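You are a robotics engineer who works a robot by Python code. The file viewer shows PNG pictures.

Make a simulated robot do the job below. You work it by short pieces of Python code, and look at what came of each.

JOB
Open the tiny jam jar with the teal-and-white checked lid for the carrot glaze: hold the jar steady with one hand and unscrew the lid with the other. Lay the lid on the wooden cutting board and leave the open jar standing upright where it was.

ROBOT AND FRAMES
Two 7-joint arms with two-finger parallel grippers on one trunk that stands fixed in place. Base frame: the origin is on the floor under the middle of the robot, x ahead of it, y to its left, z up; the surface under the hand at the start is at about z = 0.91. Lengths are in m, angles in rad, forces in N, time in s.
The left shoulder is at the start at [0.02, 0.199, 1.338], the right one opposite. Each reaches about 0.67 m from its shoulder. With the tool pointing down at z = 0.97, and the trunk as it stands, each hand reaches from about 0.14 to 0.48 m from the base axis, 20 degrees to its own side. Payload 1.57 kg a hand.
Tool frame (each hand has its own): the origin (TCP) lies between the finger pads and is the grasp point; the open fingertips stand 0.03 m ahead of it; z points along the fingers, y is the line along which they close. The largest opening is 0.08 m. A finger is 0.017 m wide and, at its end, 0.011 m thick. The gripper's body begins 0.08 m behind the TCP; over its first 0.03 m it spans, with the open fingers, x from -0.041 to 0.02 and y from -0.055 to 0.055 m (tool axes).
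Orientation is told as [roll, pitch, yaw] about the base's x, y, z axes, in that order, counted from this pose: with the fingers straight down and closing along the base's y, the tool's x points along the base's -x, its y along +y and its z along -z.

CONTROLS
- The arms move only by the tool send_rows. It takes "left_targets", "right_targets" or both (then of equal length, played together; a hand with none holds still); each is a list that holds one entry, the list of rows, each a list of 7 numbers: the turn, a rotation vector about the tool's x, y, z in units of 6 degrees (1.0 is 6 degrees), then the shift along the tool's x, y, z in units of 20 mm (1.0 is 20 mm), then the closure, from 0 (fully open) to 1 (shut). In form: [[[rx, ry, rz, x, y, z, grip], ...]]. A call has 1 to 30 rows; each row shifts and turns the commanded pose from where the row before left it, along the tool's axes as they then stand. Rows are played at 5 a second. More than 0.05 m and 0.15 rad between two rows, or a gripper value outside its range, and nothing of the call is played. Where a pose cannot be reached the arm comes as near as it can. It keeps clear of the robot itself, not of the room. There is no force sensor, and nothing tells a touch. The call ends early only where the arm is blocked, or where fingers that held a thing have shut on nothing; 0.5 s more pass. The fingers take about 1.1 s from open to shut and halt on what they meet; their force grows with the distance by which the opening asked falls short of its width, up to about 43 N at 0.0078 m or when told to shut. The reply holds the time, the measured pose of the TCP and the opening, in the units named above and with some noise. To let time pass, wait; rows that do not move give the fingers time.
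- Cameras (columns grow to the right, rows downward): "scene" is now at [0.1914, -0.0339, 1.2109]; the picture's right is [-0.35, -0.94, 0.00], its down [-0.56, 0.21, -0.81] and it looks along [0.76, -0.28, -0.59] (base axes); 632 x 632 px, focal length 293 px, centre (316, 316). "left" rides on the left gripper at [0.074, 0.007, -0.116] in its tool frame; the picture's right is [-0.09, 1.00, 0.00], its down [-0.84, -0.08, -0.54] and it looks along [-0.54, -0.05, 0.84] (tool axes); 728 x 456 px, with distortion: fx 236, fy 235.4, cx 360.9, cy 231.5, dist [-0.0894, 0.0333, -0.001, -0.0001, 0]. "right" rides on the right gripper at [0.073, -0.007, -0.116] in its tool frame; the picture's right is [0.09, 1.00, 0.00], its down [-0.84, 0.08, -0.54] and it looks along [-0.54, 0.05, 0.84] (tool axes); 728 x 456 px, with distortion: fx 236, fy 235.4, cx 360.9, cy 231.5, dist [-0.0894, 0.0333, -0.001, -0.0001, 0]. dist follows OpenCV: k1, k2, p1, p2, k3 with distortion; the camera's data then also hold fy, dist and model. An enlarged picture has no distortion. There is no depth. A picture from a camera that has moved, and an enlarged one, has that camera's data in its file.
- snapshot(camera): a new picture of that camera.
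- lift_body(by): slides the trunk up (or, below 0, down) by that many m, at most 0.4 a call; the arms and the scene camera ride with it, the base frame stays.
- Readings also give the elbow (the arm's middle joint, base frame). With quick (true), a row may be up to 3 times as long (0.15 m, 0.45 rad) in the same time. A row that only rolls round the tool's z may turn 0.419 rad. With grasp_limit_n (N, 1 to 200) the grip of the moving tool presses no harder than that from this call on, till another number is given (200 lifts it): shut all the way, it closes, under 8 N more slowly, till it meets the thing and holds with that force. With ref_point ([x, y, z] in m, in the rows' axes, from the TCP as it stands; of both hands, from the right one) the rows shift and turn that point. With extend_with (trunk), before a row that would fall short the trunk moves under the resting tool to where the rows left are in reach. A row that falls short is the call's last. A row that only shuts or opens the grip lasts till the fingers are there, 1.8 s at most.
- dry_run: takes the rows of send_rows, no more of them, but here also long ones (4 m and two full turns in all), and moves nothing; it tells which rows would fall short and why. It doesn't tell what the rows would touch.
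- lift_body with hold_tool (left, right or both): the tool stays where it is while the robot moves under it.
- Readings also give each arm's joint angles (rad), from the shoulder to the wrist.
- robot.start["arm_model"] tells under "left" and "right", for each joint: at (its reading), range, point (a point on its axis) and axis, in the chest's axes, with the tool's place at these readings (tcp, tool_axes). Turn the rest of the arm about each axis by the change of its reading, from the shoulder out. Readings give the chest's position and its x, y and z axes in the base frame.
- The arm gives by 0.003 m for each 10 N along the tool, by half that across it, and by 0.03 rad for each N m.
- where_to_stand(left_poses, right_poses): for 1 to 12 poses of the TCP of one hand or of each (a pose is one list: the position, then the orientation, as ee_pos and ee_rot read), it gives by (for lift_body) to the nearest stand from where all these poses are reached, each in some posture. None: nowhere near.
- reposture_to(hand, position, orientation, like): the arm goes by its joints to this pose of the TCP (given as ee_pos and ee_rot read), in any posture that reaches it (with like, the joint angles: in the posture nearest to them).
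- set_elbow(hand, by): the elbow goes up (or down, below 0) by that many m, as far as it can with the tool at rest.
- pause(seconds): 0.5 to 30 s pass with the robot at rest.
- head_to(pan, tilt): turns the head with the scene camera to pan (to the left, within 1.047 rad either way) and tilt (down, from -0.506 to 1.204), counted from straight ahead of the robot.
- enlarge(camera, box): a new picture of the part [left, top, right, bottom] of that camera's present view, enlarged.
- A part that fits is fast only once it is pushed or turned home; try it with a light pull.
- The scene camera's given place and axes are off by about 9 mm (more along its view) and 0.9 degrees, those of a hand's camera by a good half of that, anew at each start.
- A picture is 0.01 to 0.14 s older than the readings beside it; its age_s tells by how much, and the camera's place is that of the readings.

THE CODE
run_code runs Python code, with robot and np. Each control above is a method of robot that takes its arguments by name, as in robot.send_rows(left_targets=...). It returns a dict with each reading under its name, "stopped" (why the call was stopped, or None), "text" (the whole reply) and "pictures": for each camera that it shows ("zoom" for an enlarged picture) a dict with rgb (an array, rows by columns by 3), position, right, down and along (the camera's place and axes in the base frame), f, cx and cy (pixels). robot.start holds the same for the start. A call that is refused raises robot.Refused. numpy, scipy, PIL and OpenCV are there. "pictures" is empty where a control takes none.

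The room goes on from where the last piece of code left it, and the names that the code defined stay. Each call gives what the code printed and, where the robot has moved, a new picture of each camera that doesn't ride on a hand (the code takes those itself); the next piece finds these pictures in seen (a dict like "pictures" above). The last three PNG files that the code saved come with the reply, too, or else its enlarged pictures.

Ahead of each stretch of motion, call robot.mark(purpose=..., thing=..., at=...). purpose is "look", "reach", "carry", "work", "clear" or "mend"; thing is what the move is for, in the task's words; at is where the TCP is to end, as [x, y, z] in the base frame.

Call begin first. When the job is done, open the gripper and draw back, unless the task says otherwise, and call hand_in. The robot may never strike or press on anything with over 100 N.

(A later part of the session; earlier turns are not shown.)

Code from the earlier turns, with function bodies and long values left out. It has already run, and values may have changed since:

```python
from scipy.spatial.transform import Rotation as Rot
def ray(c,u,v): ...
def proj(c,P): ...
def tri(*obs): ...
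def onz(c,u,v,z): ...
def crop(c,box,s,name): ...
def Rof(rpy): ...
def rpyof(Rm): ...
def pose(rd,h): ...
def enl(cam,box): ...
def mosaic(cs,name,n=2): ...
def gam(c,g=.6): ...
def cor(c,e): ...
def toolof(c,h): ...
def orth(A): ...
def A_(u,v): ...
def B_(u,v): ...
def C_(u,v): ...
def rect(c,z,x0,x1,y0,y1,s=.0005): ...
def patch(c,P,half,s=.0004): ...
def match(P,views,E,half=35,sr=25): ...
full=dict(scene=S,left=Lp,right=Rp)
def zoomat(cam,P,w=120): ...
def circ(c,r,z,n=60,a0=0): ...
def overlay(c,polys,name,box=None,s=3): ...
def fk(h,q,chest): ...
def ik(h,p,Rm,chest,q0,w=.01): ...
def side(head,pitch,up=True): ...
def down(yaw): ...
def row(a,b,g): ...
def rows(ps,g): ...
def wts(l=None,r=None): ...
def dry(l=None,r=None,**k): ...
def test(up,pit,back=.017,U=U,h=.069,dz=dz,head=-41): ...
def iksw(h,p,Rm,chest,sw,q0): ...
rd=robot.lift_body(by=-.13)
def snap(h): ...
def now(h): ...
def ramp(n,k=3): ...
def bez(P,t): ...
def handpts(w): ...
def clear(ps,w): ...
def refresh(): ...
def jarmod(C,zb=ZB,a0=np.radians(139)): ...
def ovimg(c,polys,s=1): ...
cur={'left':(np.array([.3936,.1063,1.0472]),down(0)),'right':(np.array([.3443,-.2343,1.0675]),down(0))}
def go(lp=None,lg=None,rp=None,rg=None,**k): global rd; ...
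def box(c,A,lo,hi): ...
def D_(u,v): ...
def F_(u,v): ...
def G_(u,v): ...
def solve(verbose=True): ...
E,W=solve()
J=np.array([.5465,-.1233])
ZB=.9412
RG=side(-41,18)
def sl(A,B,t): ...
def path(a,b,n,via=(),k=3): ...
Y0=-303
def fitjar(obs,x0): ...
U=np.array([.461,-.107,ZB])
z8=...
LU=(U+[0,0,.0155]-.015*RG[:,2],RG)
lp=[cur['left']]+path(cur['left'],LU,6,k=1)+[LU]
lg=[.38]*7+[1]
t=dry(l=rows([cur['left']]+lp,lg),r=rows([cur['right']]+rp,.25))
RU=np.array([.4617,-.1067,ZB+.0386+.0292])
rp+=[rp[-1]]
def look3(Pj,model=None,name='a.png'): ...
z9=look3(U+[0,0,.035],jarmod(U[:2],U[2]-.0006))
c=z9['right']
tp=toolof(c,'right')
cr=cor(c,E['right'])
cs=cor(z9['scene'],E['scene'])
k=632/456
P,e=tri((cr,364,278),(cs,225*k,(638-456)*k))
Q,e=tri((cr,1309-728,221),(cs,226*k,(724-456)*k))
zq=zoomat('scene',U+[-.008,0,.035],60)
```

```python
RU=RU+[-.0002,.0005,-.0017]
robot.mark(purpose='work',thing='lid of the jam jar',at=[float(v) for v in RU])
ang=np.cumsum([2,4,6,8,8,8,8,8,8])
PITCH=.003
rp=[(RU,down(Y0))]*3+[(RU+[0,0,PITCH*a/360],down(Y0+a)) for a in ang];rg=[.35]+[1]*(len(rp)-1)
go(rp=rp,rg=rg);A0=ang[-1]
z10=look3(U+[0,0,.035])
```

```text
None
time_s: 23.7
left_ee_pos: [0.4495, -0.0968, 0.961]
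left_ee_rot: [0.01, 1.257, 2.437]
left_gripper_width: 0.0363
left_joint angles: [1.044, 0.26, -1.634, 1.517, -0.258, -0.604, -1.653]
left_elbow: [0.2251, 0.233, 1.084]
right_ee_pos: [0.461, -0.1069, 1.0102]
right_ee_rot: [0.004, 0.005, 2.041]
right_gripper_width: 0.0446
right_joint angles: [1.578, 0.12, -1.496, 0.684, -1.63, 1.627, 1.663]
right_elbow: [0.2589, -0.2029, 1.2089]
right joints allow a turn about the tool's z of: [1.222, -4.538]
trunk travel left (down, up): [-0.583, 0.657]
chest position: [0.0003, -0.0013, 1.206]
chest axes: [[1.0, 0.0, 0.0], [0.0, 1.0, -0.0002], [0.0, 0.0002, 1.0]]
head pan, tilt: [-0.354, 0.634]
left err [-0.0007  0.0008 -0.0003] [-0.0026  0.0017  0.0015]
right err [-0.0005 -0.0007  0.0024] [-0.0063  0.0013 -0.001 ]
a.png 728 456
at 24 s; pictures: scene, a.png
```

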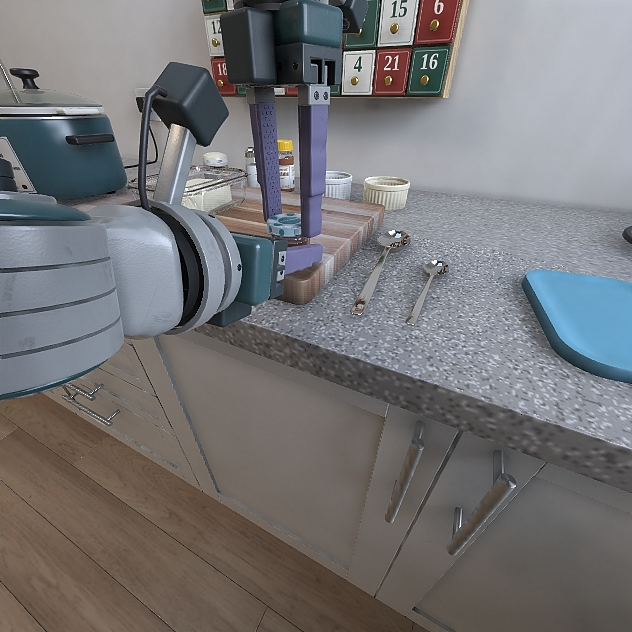

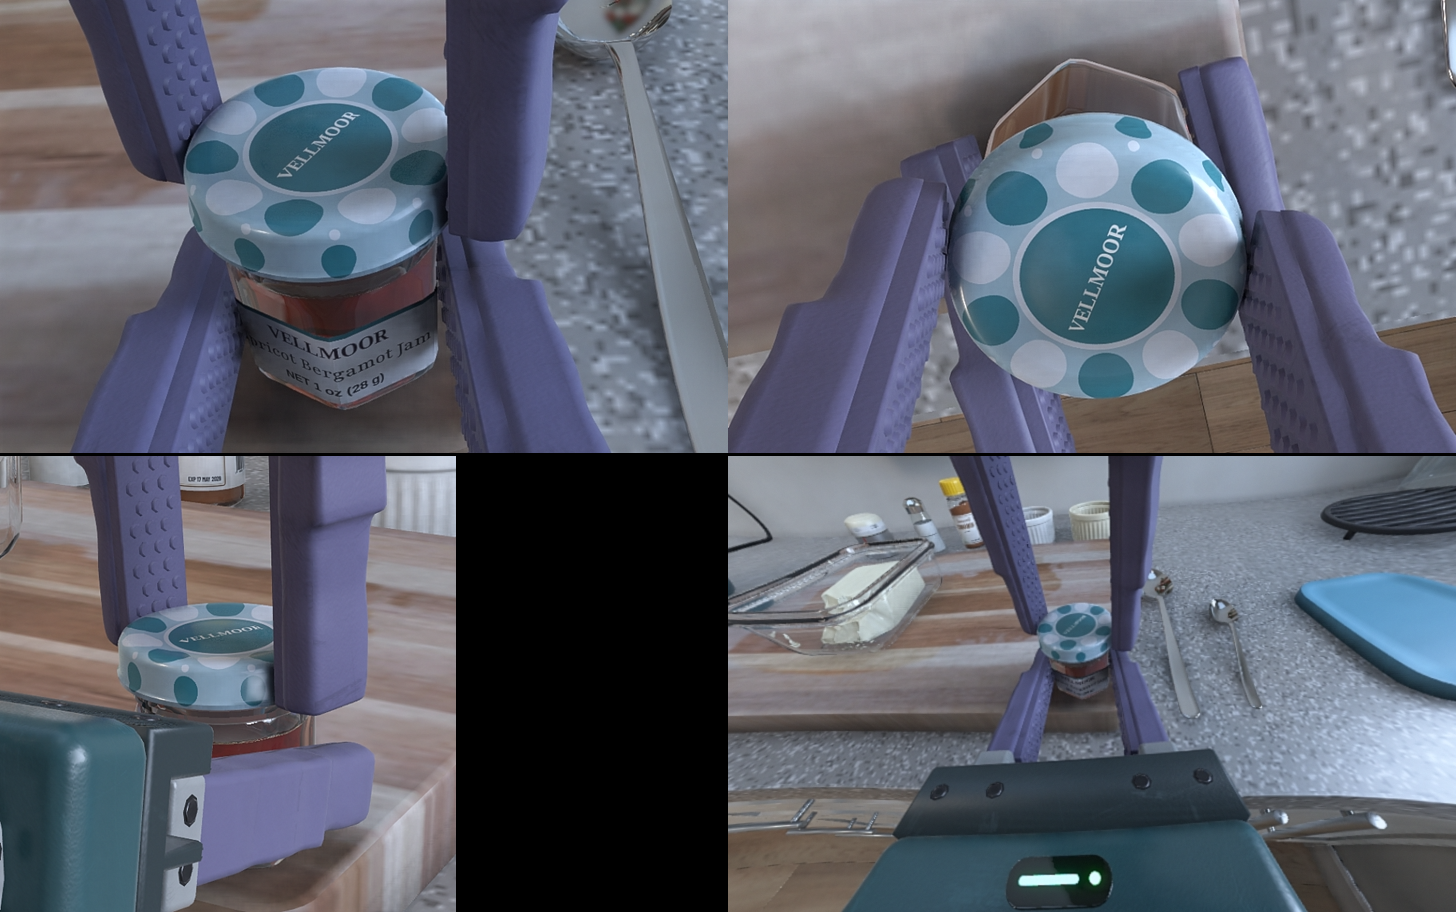

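```python
PITCH=.0038
ang=A0+np.cumsum([5]+[8.5]*28+[5])
rp=[(RU+[0,0,PITCH*a/360],down(Y0+a)) for a in ang]
t=dry(r=rows([cur['right']]+rp,1));print(t,ang[-1])
if t.startswith('every'):
    robot.mark(purpose='work',thing='lid of the jam jar',at=[float(v) for v in rp[-1][0]])
    go(rp=rp,rg=1);A0=ang[-1]
    z11=look3(U+[0,0,.035])
```

```text
every row is in reach 308.0
None
time_s: 30.0
left_ee_pos: [0.4505, -0.0968, 0.9613]
left_ee_rot: [0.006, 1.255, 2.436]
left_gripper_width: 0.0363
left_joint angles: [1.049, 0.257, -1.635, 1.51, -0.251, -0.6, -1.655]
left_elbow: [0.2269, 0.2322, 1.0858]
right_ee_pos: [0.461, -0.1078, 1.0126]
right_ee_rot: [0.002, 0.007, 0.091]
right_gripper_width: 0.0446
right_joint angles: [1.592, 0.122, -1.527, 0.682, -1.59, 1.62, -2.672]
right_elbow: [0.2634, -0.2034, 1.2145]
right joints allow a turn about the tool's z of: [5.585, -0.349]
trunk travel left (down, up): [-0.583, 0.657]
chest position: [0.0003, -0.0012, 1.2059]
chest axes: [[1.0, 0.0, 0.0], [0.0, 1.0, 0.0], [0.0, 0.0, 1.0]]
head pan, tilt: [-0.354, 0.634]
left err [ 0.0003  0.0008 -0.    ] [-0.0003  0.0025  0.0043]
right err [-0.0005 -0.0016  0.002 ] [0.0014 0.0072 0.0037]
a.png 728 456
at 30 s; pictures: scene, a.png
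```

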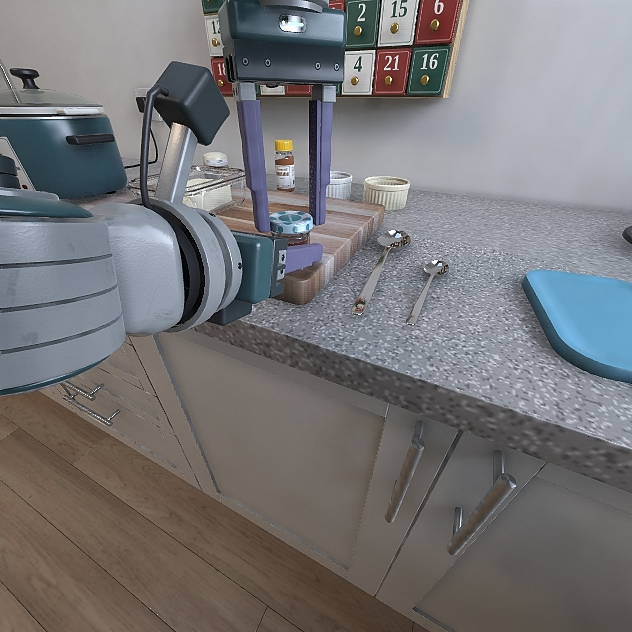

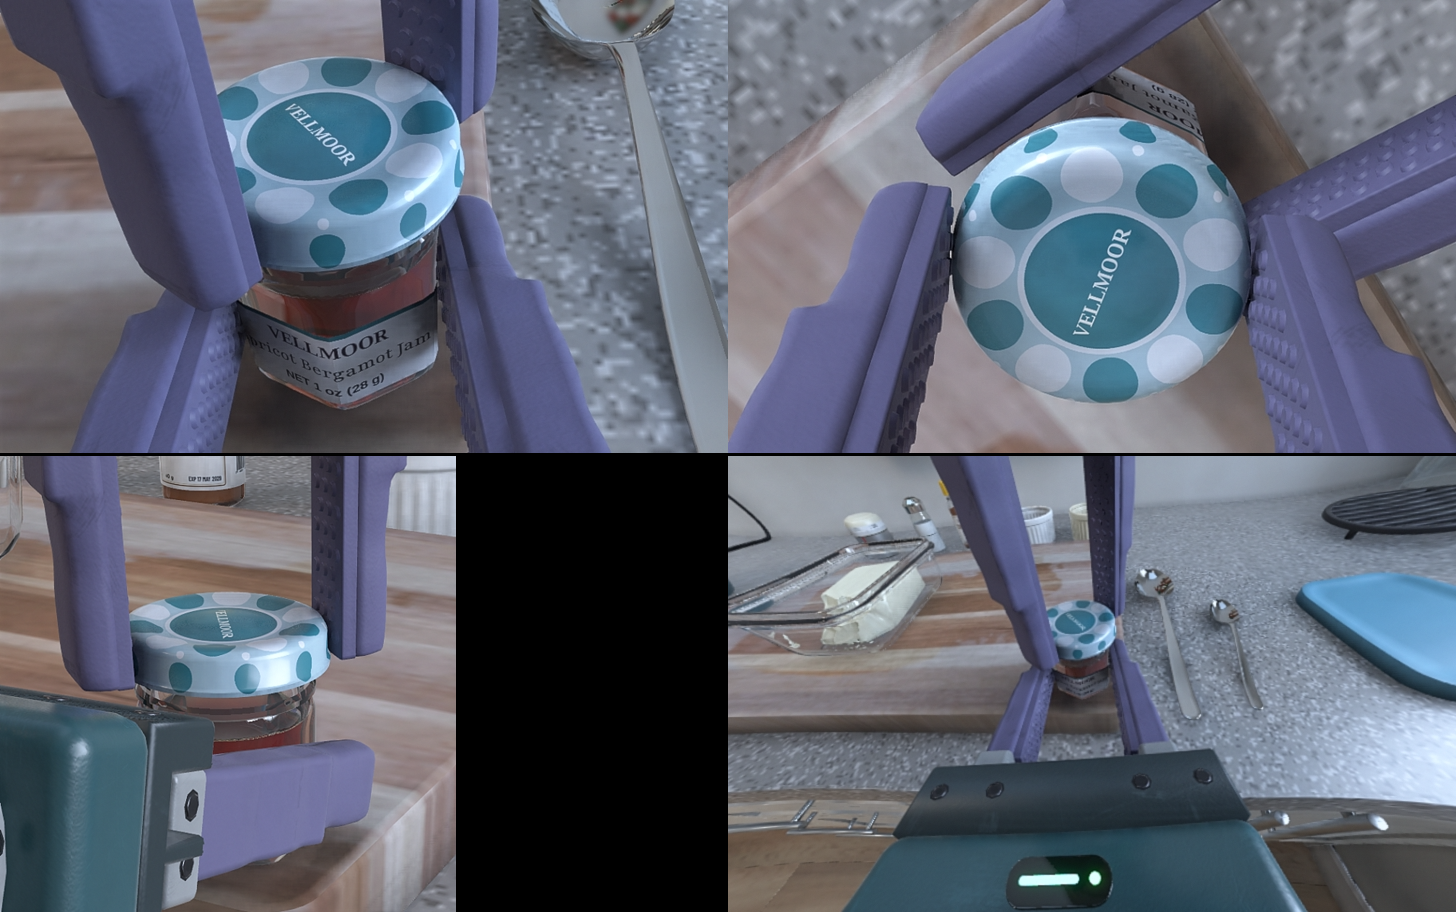

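```python
p0=cur['right'][0]
rp=[(p0+[0,0,dz_],down(Y0+A0+a)) for dz_,a in((.0005,5),(.0018,10),(.0033,12))]
robot.mark(purpose='work',thing='lid of the jam jar',at=[float(v) for v in rp[-1][0]])
go(rp=rp,rg=1);A0+=12
z12=look3(U+[0,0,.035])
```

```text
None
time_s: 30.8
left_ee_pos: [0.4511, -0.0975, 0.9614]
left_ee_rot: [0.006, 1.257, 2.434]
left_gripper_width: 0.0363
left_joint angles: [1.047, 0.258, -1.634, 1.513, -0.255, -0.6, -1.655]
left_elbow: [0.2264, 0.2356, 1.0823]
right_ee_pos: [0.4616, -0.1069, 1.0149]
right_ee_rot: [0.0, 0.002, 0.298]
right_gripper_width: 0.0446
right_joint angles: [1.6, 0.12, -1.527, 0.679, -1.59, 1.625, -2.88]
right_elbow: [0.2606, -0.1993, 1.2148]
right joints allow a turn about the tool's z of: [5.76, 0.0]
trunk travel left (down, up): [-0.583, 0.657]
chest position: [0.0004, -0.0012, 1.2059]
chest axes: [[1.0, 0.0, 0.0001], [0.0, 1.0, 0.0], [-0.0001, 0.0, 1.0]]
head pan, tilt: [-0.354, 0.634]
left err [0.0009 0.0001 0.0001] [-0.0016  0.0009  0.0023]
right err [ 0.0001 -0.0007  0.001 ] [-0.0006  0.0019  0.0013]
a.png 728 456
at 31 s; pictures: scene, a.png
```

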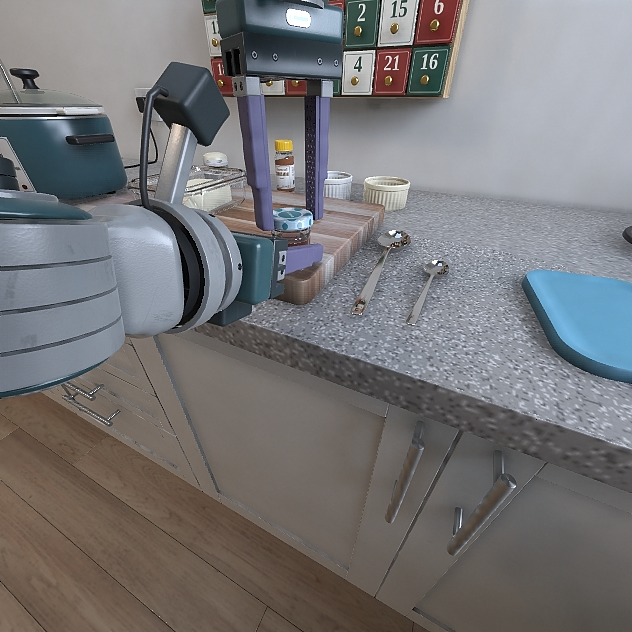

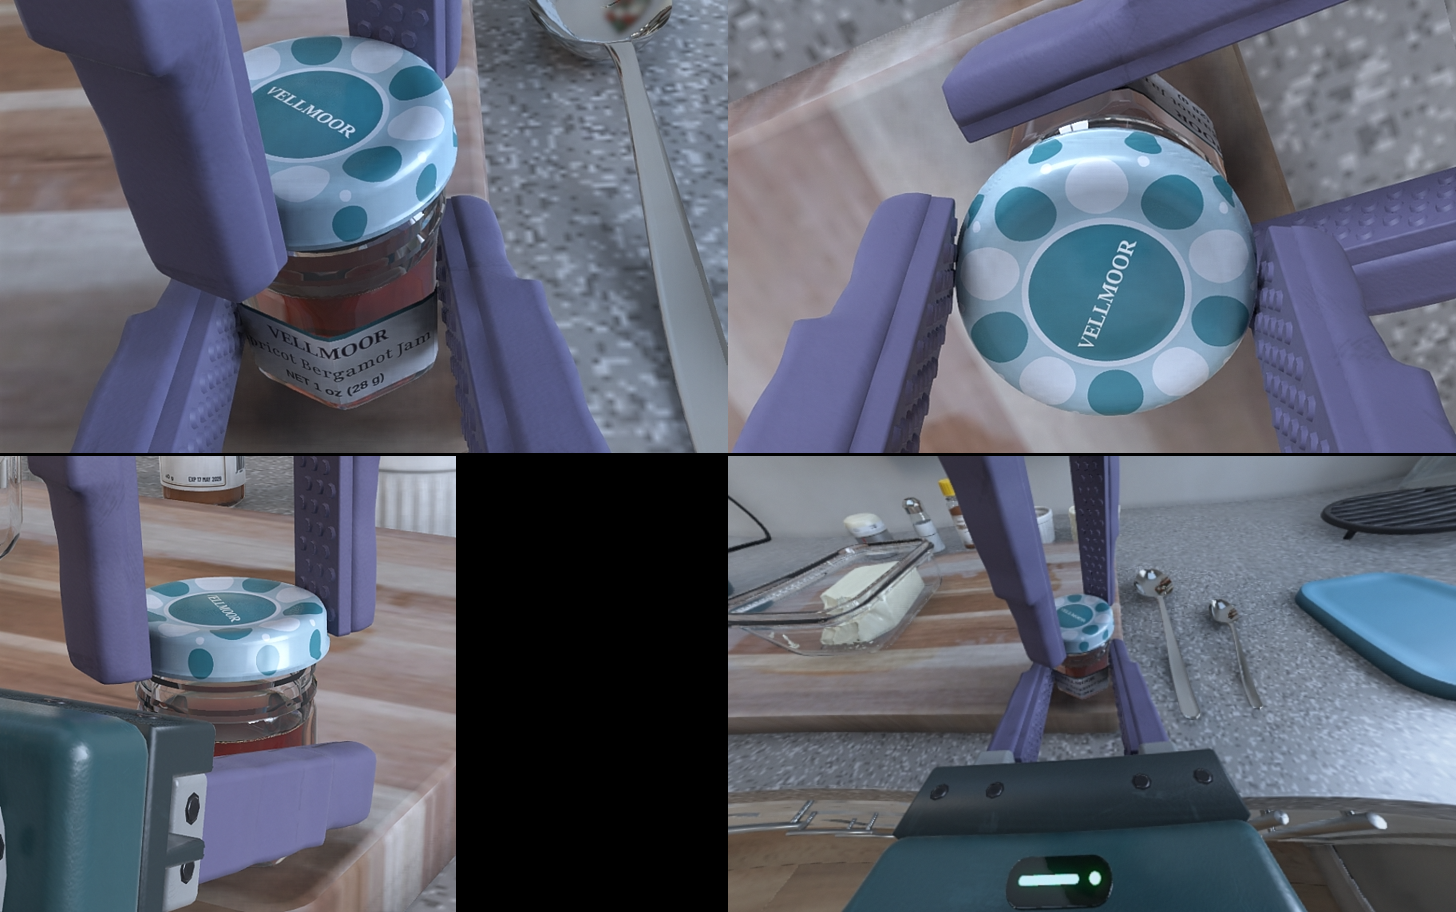

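```python
d_=np.array([np.cos(np.radians(-41)),np.sin(np.radians(-41)),0]);n_=np.array([-d_[1],d_[0],0])
offL=LU[0]-U
H=np.r_[J,ZB+.007]+.058*n_-.045*d_
LS=np.array([.472,-.108,.9697-.03])
RL=Rot.from_rotvec(np.radians(1.5)*np.array([.2,-.98,0])).as_matrix()@down(2)
PLid=LS-.03*RL[:,2]
p0,r0=cur['right']
up=[(p0+[0,0,z_],r0) for z_ in(.005,.012,.016)]
mid=path(up[-1],(p0+[.003,-.004,.014],sl(r0,RL,.6)),5,via=[p0+[.001,-.002,.02]],k=1)
dn=path(mid[-1],(PLid,RL),8,via=[PLid+[0,0,.02]],k=2)
rp=up+mid+dn
lp=[cur['left']]*2+path(cur['left'],(H+offL,RG),8,via=[LU[0]+.012*n_+.004*d_+[0,0,.008]],k=2);lp+=[lp[-1]]*(len(rp)-len(lp))
def solid(w,lid=False,jar=False):
    B=[([-.01,w/2,0],[.01,w/2+.015,.03]),([-.01,-w/2-.015,0],[.01,-w/2,.03]),([-.012,w/2,-.08],[.012,w/2+.024,0]),([-.012,-w/2-.024,-.08],[.012,-w/2,0]),([-.022,-.042,-.17],[.022,.042,-.08]),([-.041,-.03,-.17],[.035,.03,-.085]),([.04,-.025,-.155],[.105,.025,-.105])]
    if lid:B.append(([-.023,-.023,.022],[.023,.023,.03]))
    if jar:B.append(([-.02,-.02,-.01],[.035,.02,.035]))
    return np.concatenate([np.stack(np.meshgrid(*[np.linspace(a,b,int((b-a)/.005)+2) for a,b in zip(lo,hi)]),-1).reshape(-1,3) for lo,hi in B])
from scipy.spatial import cKDTree
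def gap(lp,rp,SL,SR): return np.round([cKDTree(a[0]+SL@a[1].T).query(b[0]+SR@b[1].T)[0].min() for a,b in zip(lp,rp)],3)
print(gap(lp,rp,solid(.036,jar=True),solid(.045,lid=True)))
print(clear(lp,.036),clear(rp,.045))
t=dry(l=rows([cur['left']]+lp,1),r=rows([cur['right']]+rp,1));print(t)
```

```text
[0.    0.001 0.001 0.001 0.001 0.001 0.001 0.008 0.017 0.025 0.02  0.015
 0.013 0.012 0.012 0.012]
[0.002 0.002 0.003 0.005 0.007 0.008 0.009 0.009 0.009 0.009 0.009 0.009
 0.009 0.009 0.009 0.009] [ 0.048  0.055  0.059  0.059  0.06   0.06   0.058  0.056  0.052  0.044
  0.033  0.023  0.014  0.005  0.    -0.002]
every row is in reach
at 31 s; pictures: scene
```

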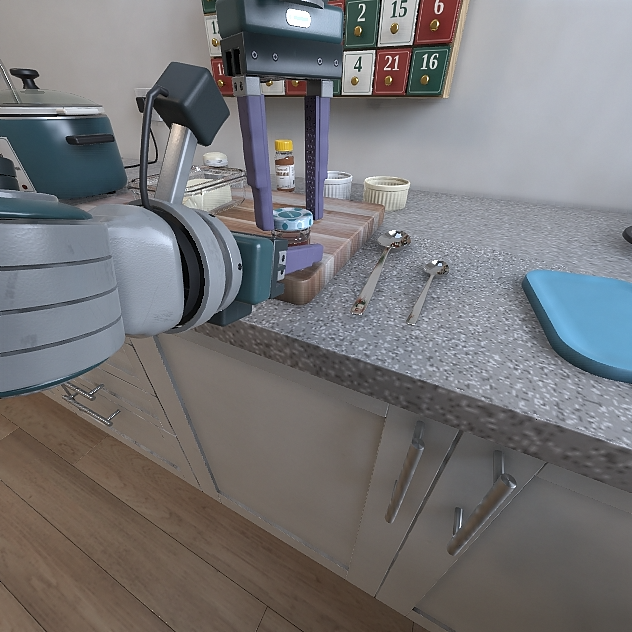

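```python
jarpts=np.concatenate([circ(U,r_,ZB+z_,24) for r_ in(.01,.02) for z_ in np.linspace(0,.0455,8)])
SL=np.r_[solid(.036),(jarpts-LU[0])@RG];SR=solid(.045,lid=True)
H=np.r_[J,ZB+.007]+.062*n_-.045*d_
PLid=PLid+[0,0,.0005]
up=[(p0+[0,0,z_],r0) for z_ in(.006,.014,.019)]
mid=path(up[-1],(p0+[.003,-.004,.016],sl(r0,RL,.6)),5,via=[p0+[.001,-.002,.023]],k=1)
rp=up+mid+path(mid[-1],(PLid,RL),8,via=[PLid+[0,0,.02]],k=2)
lp=[cur['left']]*2+path(cur['left'],(H+offL,RG),8,via=[LU[0]+.012*n_+.004*d_+[0,0,.008]],k=2);lp+=[lp[-1]]*(len(rp)-len(lp))
g=gap(lp,rp,SL,SR);print(g)
t=dry(l=rows([cur['left']]+lp,1),r=rows([cur['right']]+rp,1));print(t)
if t.startswith('every') and g[2:].min()>.008:
    robot.mark(purpose='carry',thing='lid to the wooden cutting board',at=[float(v) for v in PLid])
    go(lp,1,rp,1)
    z13=look3(LS+[0,0,.01],[circ(LS,.0227,ZB)])
```

```text
[0.003 0.011 0.015 0.015 0.013 0.011 0.009 0.011 0.021 0.029 0.024 0.019
 0.017 0.016 0.016 0.016]
every row is in reach
None
time_s: 34.3
left_ee_pos: [0.5395, -0.0376, 0.967]
left_ee_rot: [0.007, 1.257, 2.437]
left_gripper_width: 0.0363
left_joint angles: [1.145, 0.264, -1.59, 1.079, -0.216, -0.148, -1.616]
left_elbow: [0.2368, 0.2361, 1.1054]
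right_ee_pos: [0.4698, -0.1082, 0.9716]
right_ee_rot: [0.005, -0.032, 0.034]
right_gripper_width: 0.0446
right_joint angles: [1.51, 0.108, -1.552, 0.637, -1.628, 1.499, -2.646]
right_elbow: [0.2594, -0.1995, 1.1888]
left joints allow a turn about the tool's z of: [2.967, -5.236]
right joints allow a turn about the tool's z of: [5.585, -0.349]
trunk travel left (down, up): [-0.583, 0.657]
chest position: [0.0002, -0.0013, 1.2059]
chest axes: [[1.0, 0.0, -0.0002], [0.0, 1.0, -0.0001], [0.0002, 0.0001, 1.0]]
head pan, tilt: [-0.354, 0.634]
left err [-0.0029  0.     -0.0013] [-0.0019  0.0011  0.0043]
right err [-0.0014 -0.      0.0014] [ 0.0009 -0.0062 -0.0008]
a.png 728 456
at 34 s; pictures: scene, a.png
```

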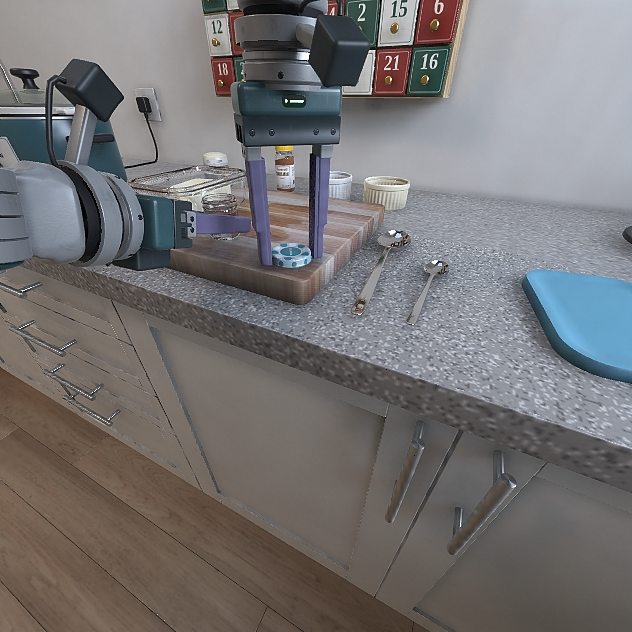

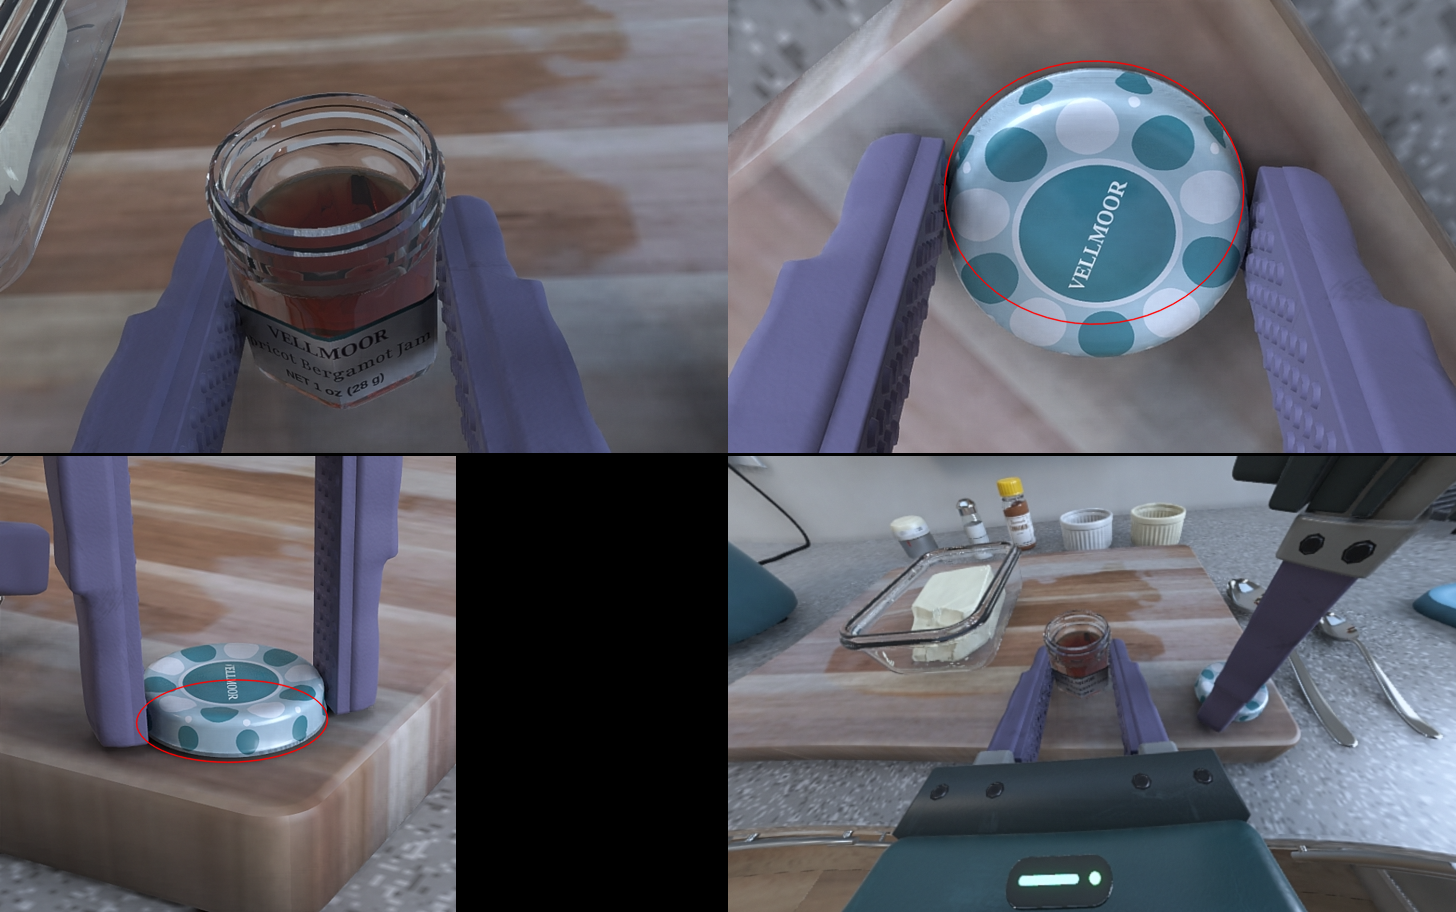

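```python
rel=(PLid-[0,0,.0007],RL)
REND=(np.array([.385,-.215,1.05]),down(0))
rp=path(rel,REND,10,via=[PLid+[0,0,.04],PLid+[-.03,-.04,.07]],k=2);rp+=[rp[-1]]*4
rg=np.clip(.25-np.maximum(0,np.arange(14)-3)*.0625,0,1)
PJ=np.r_[J,ZB-.0003]+offL
lp=[cur['left']]*4+path(cur['left'],(PJ,RG),10,via=[PJ+[0,0,.009],PJ+[0,0,.009]],k=2)
g=gap(lp,rp,SL,solid(.06));print(g,gap(lp,rp,SL,solid(.08)),clear(lp,.036))
lidpts=np.concatenate([circ(LS,r_,ZB+.008,24) for r_ in(.01,.023)]);print([round(cKDTree(a[0]+SL@a[1].T).query(lidpts)[0].min(),3) for a in lp])
t=dry(l=rows([cur['left']]+lp,1),r=rows([cur['right']]+rp,rg));print(t)
if t.startswith('every') and g.min()>.006:
    robot.mark(purpose='clear',thing='lid of the jam jar',at=[float(v) for v in REND[0]])
    go(rp=[rel,rel],rg=[1,.25])
    if rd['right_gripper_width']>.055:
        robot.mark(purpose='carry',thing='open jam jar',at=[float(v) for v in PJ])
        go(lp,1,rp,rg)
        z14=look3(np.r_[J,ZB+.02],jarmod(J,.9406))
```

```text
[0.011 0.013 0.02  0.035 0.046 0.053 0.059 0.075 0.088 0.094 0.092 0.092
 0.093 0.093] [0.003 0.005 0.012 0.028 0.039 0.044 0.052 0.068 0.08  0.086 0.085 0.085
 0.085 0.086] [0.009 0.009 0.009 0.009 0.01  0.01  0.01  0.01  0.01  0.009 0.007 0.005
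 0.003 0.002]
[np.float64(0.035), np.float64(0.035), np.float64(0.035), np.float64(0.035), np.float64(0.029), np.float64(0.019), np.float64(0.013), np.float64(0.013), np.float64(0.014), np.float64(0.014), np.float64(0.013), np.float64(0.011), np.float64(0.009), np.float64(0.008)]
every row is in reach
None
time_s: 35.2
left_ee_pos: [0.5396, -0.0376, 0.9671]
left_ee_rot: [0.005, 1.255, 2.435]
left_gripper_width: 0.0363
left_joint angles: [1.145, 0.262, -1.59, 1.079, -0.216, -0.148, -1.616]
left_elbow: [0.2368, 0.2361, 1.1054]
right_ee_pos: [0.4696, -0.108, 0.9711]
right_ee_rot: [0.005, -0.031, 0.034]
right_gripper_width: 0.0596
right_joint angles: [1.51, 0.108, -1.552, 0.637, -1.628, 1.499, -2.646]
right_elbow: [0.2567, -0.1971, 1.1895]
right joints allow a turn about the tool's z of: [5.585, -0.349]
trunk travel left (down, up): [-0.583, 0.657]
chest position: [0.0002, -0.0012, 1.2059]
chest axes: [[1.0, 0.0, -0.0001], [0.0, 1.0, 0.0], [0.0001, 0.0, 1.0]]
head pan, tilt: [-0.354, 0.634]
left err [-0.0028  0.     -0.0012] [-0.0001  0.0023  0.0042]
right err [-0.0016  0.0002  0.0016] [ 0.0008 -0.0052 -0.0008]
None
time_s: 38.3
left_ee_pos: [0.5368, -0.1139, 0.9614]
left_ee_rot: [0.005, 1.257, 2.435]
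left_gripper_width: 0.0363
left_joint angles: [1.115, -0.051, -1.571, 0.773, -0.257, -0.157, -1.607]
left_elbow: [0.2341, 0.1597, 1.0989]
right_ee_pos: [0.3843, -0.2158, 1.052]
right_ee_rot: [0.001, 0.0, -0.003]
right_gripper_width: 0.0793
right_joint angles: [1.656, 0.773, -1.473, 1.527, -1.517, 1.73, -2.381]
right_elbow: [0.2056, -0.3467, 1.2225]
left joints allow a turn about the tool's z of: [2.793, -3.665]
right joints allow a turn about the tool's z of: [3.316, -0.524]
trunk travel left (down, up): [-0.583, 0.657]
chest position: [0.0003, -0.0012, 1.206]
chest axes: [[1.0, 0.0, 0.0], [0.0, 1.0, 0.0], [0.0, 0.0, 1.0]]
head pan, tilt: [-0.354, 0.634]
left err [0.0011 0.     0.0004] [-0.0014  0.0007  0.0042]
right err [-0.0007 -0.0008  0.002 ] [ 0.001 -0.    -0.003]
a.png 728 456
at 38 s; pictures: scene, a.png
```

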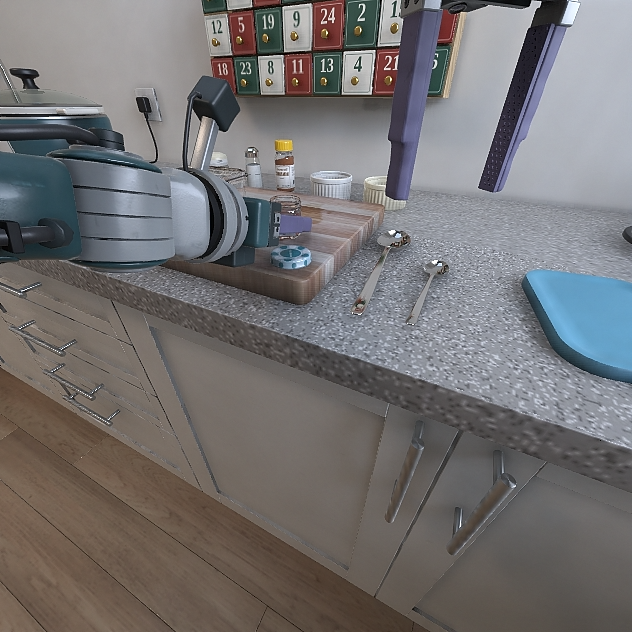

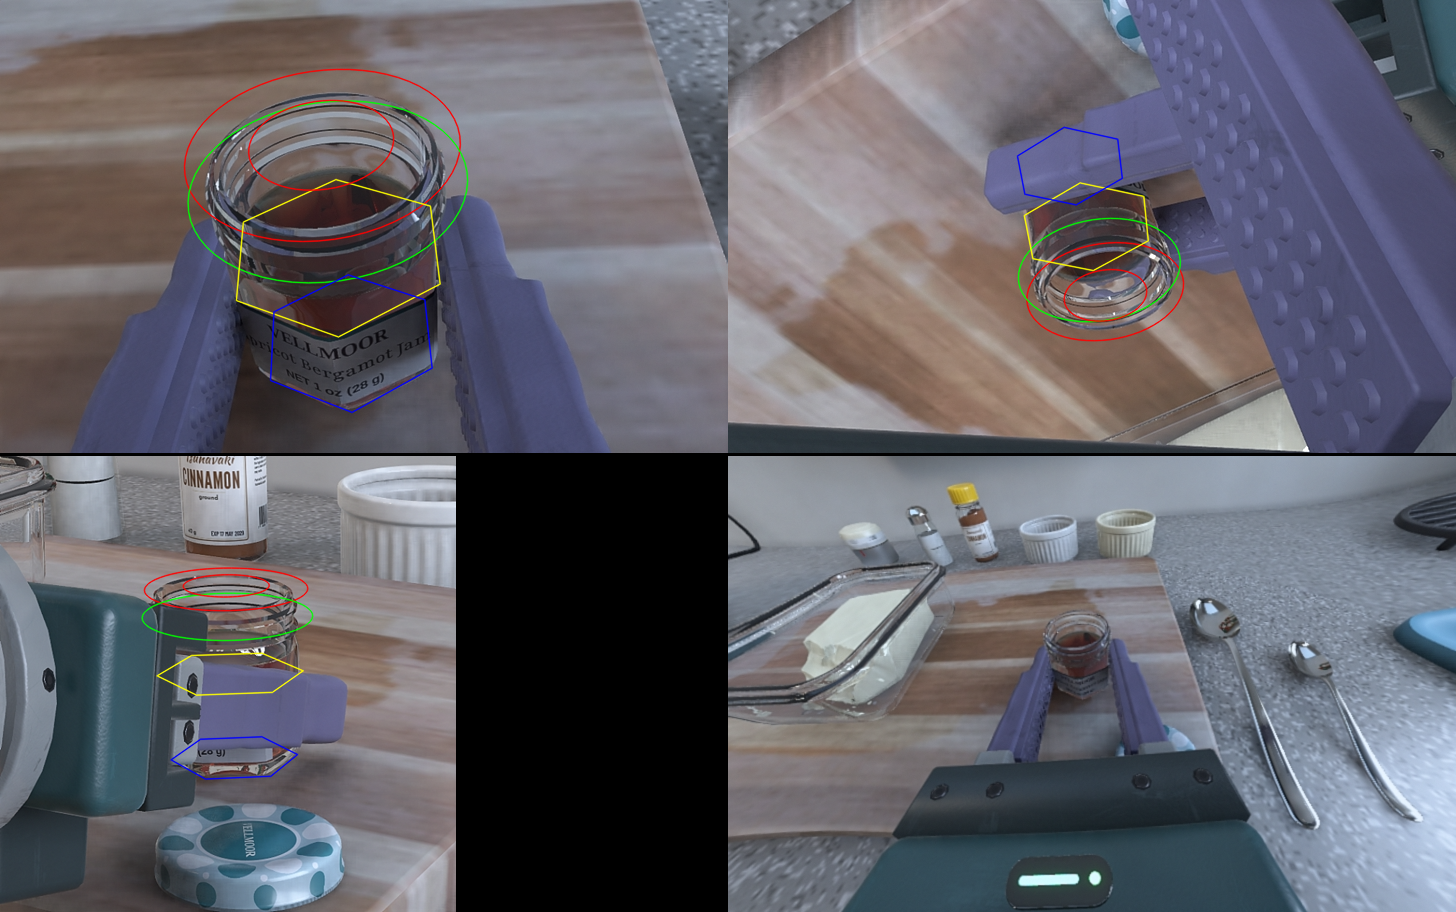

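```python
LEND=(PJ-.125*RG[:,2]+[0,0,.035]+.03*n_,RG)
lp=[cur['left']]+path(cur['left'],LEND,9,via=[PJ-.06*RG[:,2]+[0,0,.02]],k=2);lg=[.2,.1]+[0]*8
print([round(float(cKDTree(a[0]+solid(.08*(1-g_))@a[1].T).query(lidpts)[0].min()),3) for a,g_ in zip(lp,lg)])
print([round(float(cKDTree(a[0]+solid(.064)@a[1].T).query(jarpts-U+np.r_[J,ZB])[0].min()),3) for a in lp])
t=dry(l=rows([cur['left']]+lp,lg));print(t)
if t.startswith('every'):
    robot.mark(purpose='clear',thing='open jam jar',at=[float(v) for v in LEND[0]])
    go(lp,lg)
    refresh();zf={cam:zoomat(cam,np.array([.51,-.115,.955]),w) for cam,w in(('scene',110),('left',240),('right',240))}
    mosaic([ovimg(cor(zf[h],E[h]),jarmod(J,.9406)[2:4]+[circ(LS,.0227,ZB)],1 if h!='scene' else 456/632) for h in('left','right','scene')]+[full['left']],'a.png')
```

```text
[0.008, 0.01, 0.014, 0.021, 0.026, 0.036, 0.046, 0.057, 0.065, 0.07]
[0.012, 0.012, 0.012, 0.014, 0.023, 0.038, 0.055, 0.073, 0.086, 0.093]
every row is in reach
None
time_s: 41.1
left_ee_pos: [0.4658, -0.0127, 1.0356]
left_ee_rot: [0.008, 1.258, 2.434]
left_gripper_width: 0.08
left_joint angles: [1.356, 0.604, -1.735, 1.822, -0.016, -0.534, -1.649]
left_elbow: [0.2275, 0.313, 1.1569]
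right_ee_pos: [0.3843, -0.2159, 1.052]
right_ee_rot: [0.001, 0.0, -0.003]
right_gripper_width: 0.0793
right_joint angles: [1.656, 0.773, -1.471, 1.527, -1.515, 1.73, -2.381]
right_elbow: [0.2056, -0.3467, 1.2225]
left joints allow a turn about the tool's z of: [1.396, -4.712]
trunk travel left (down, up): [-0.583, 0.657]
chest position: [0.0003, -0.0012, 1.2059]
chest axes: [[1.0, 0.0, 0.0], [0.0, 1.0, 0.0], [0.0, 0.0, 1.0]]
head pan, tilt: [-0.354, 0.634]
left err [0.0001 0.0006 0.0009] [-0.0028  0.0006  0.0004]
right err [-0.0007 -0.0009  0.002 ] [ 0.001 -0.    -0.003]
a.png 728 456
at 41 s; pictures: scene, a.png
```

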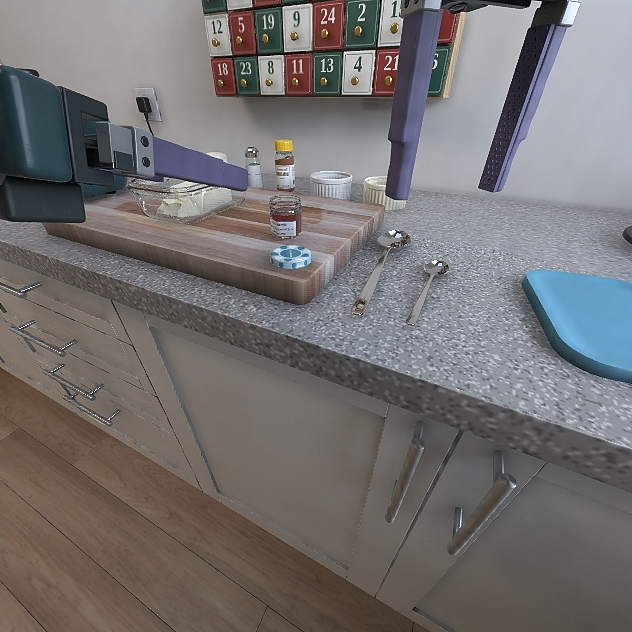

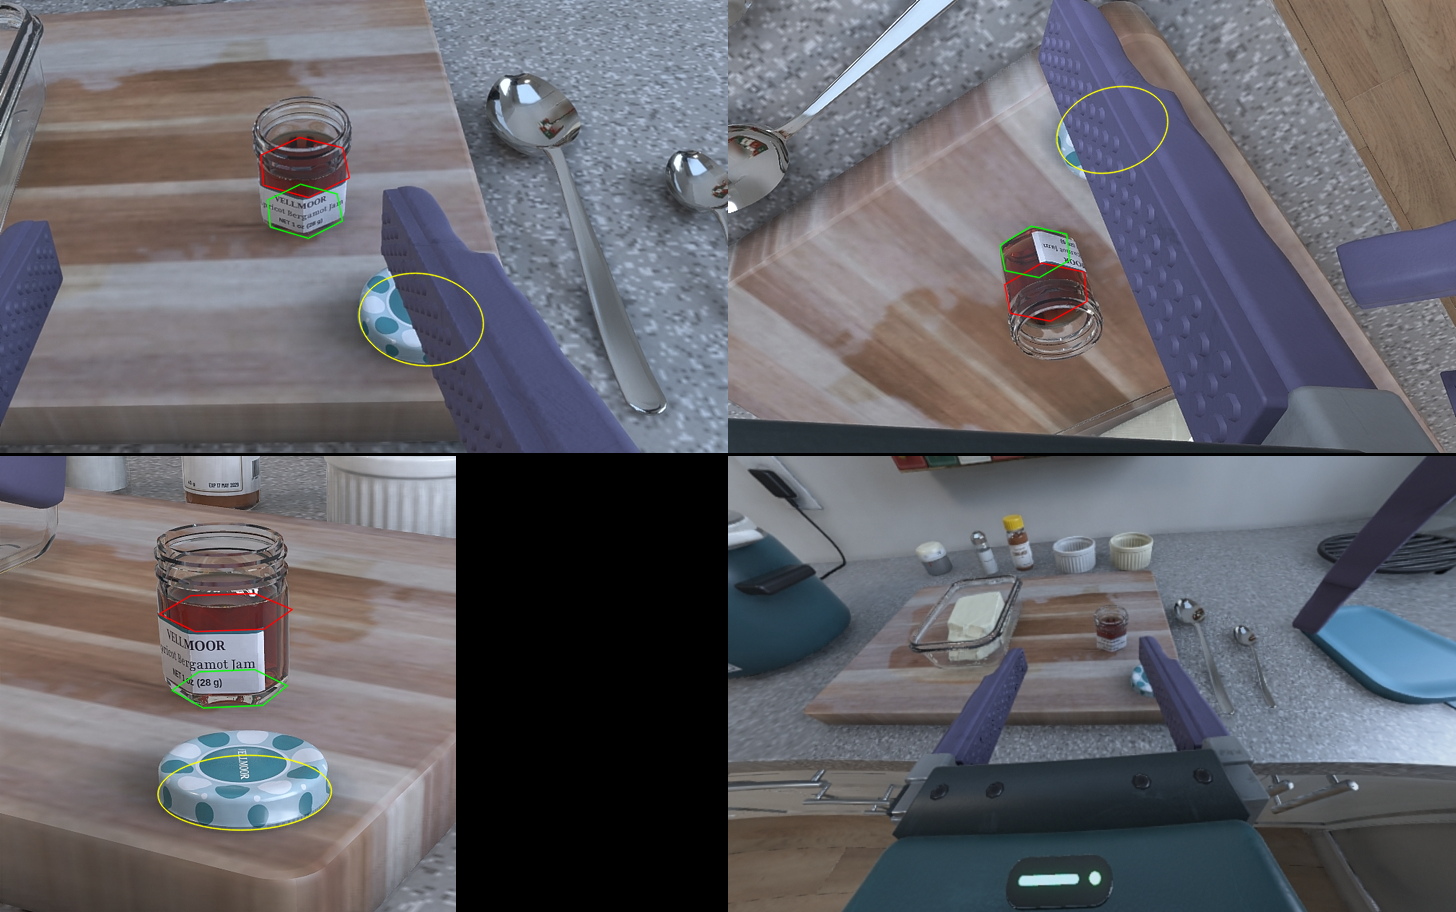

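Request:
hand_in()

```text
Handed in.
```

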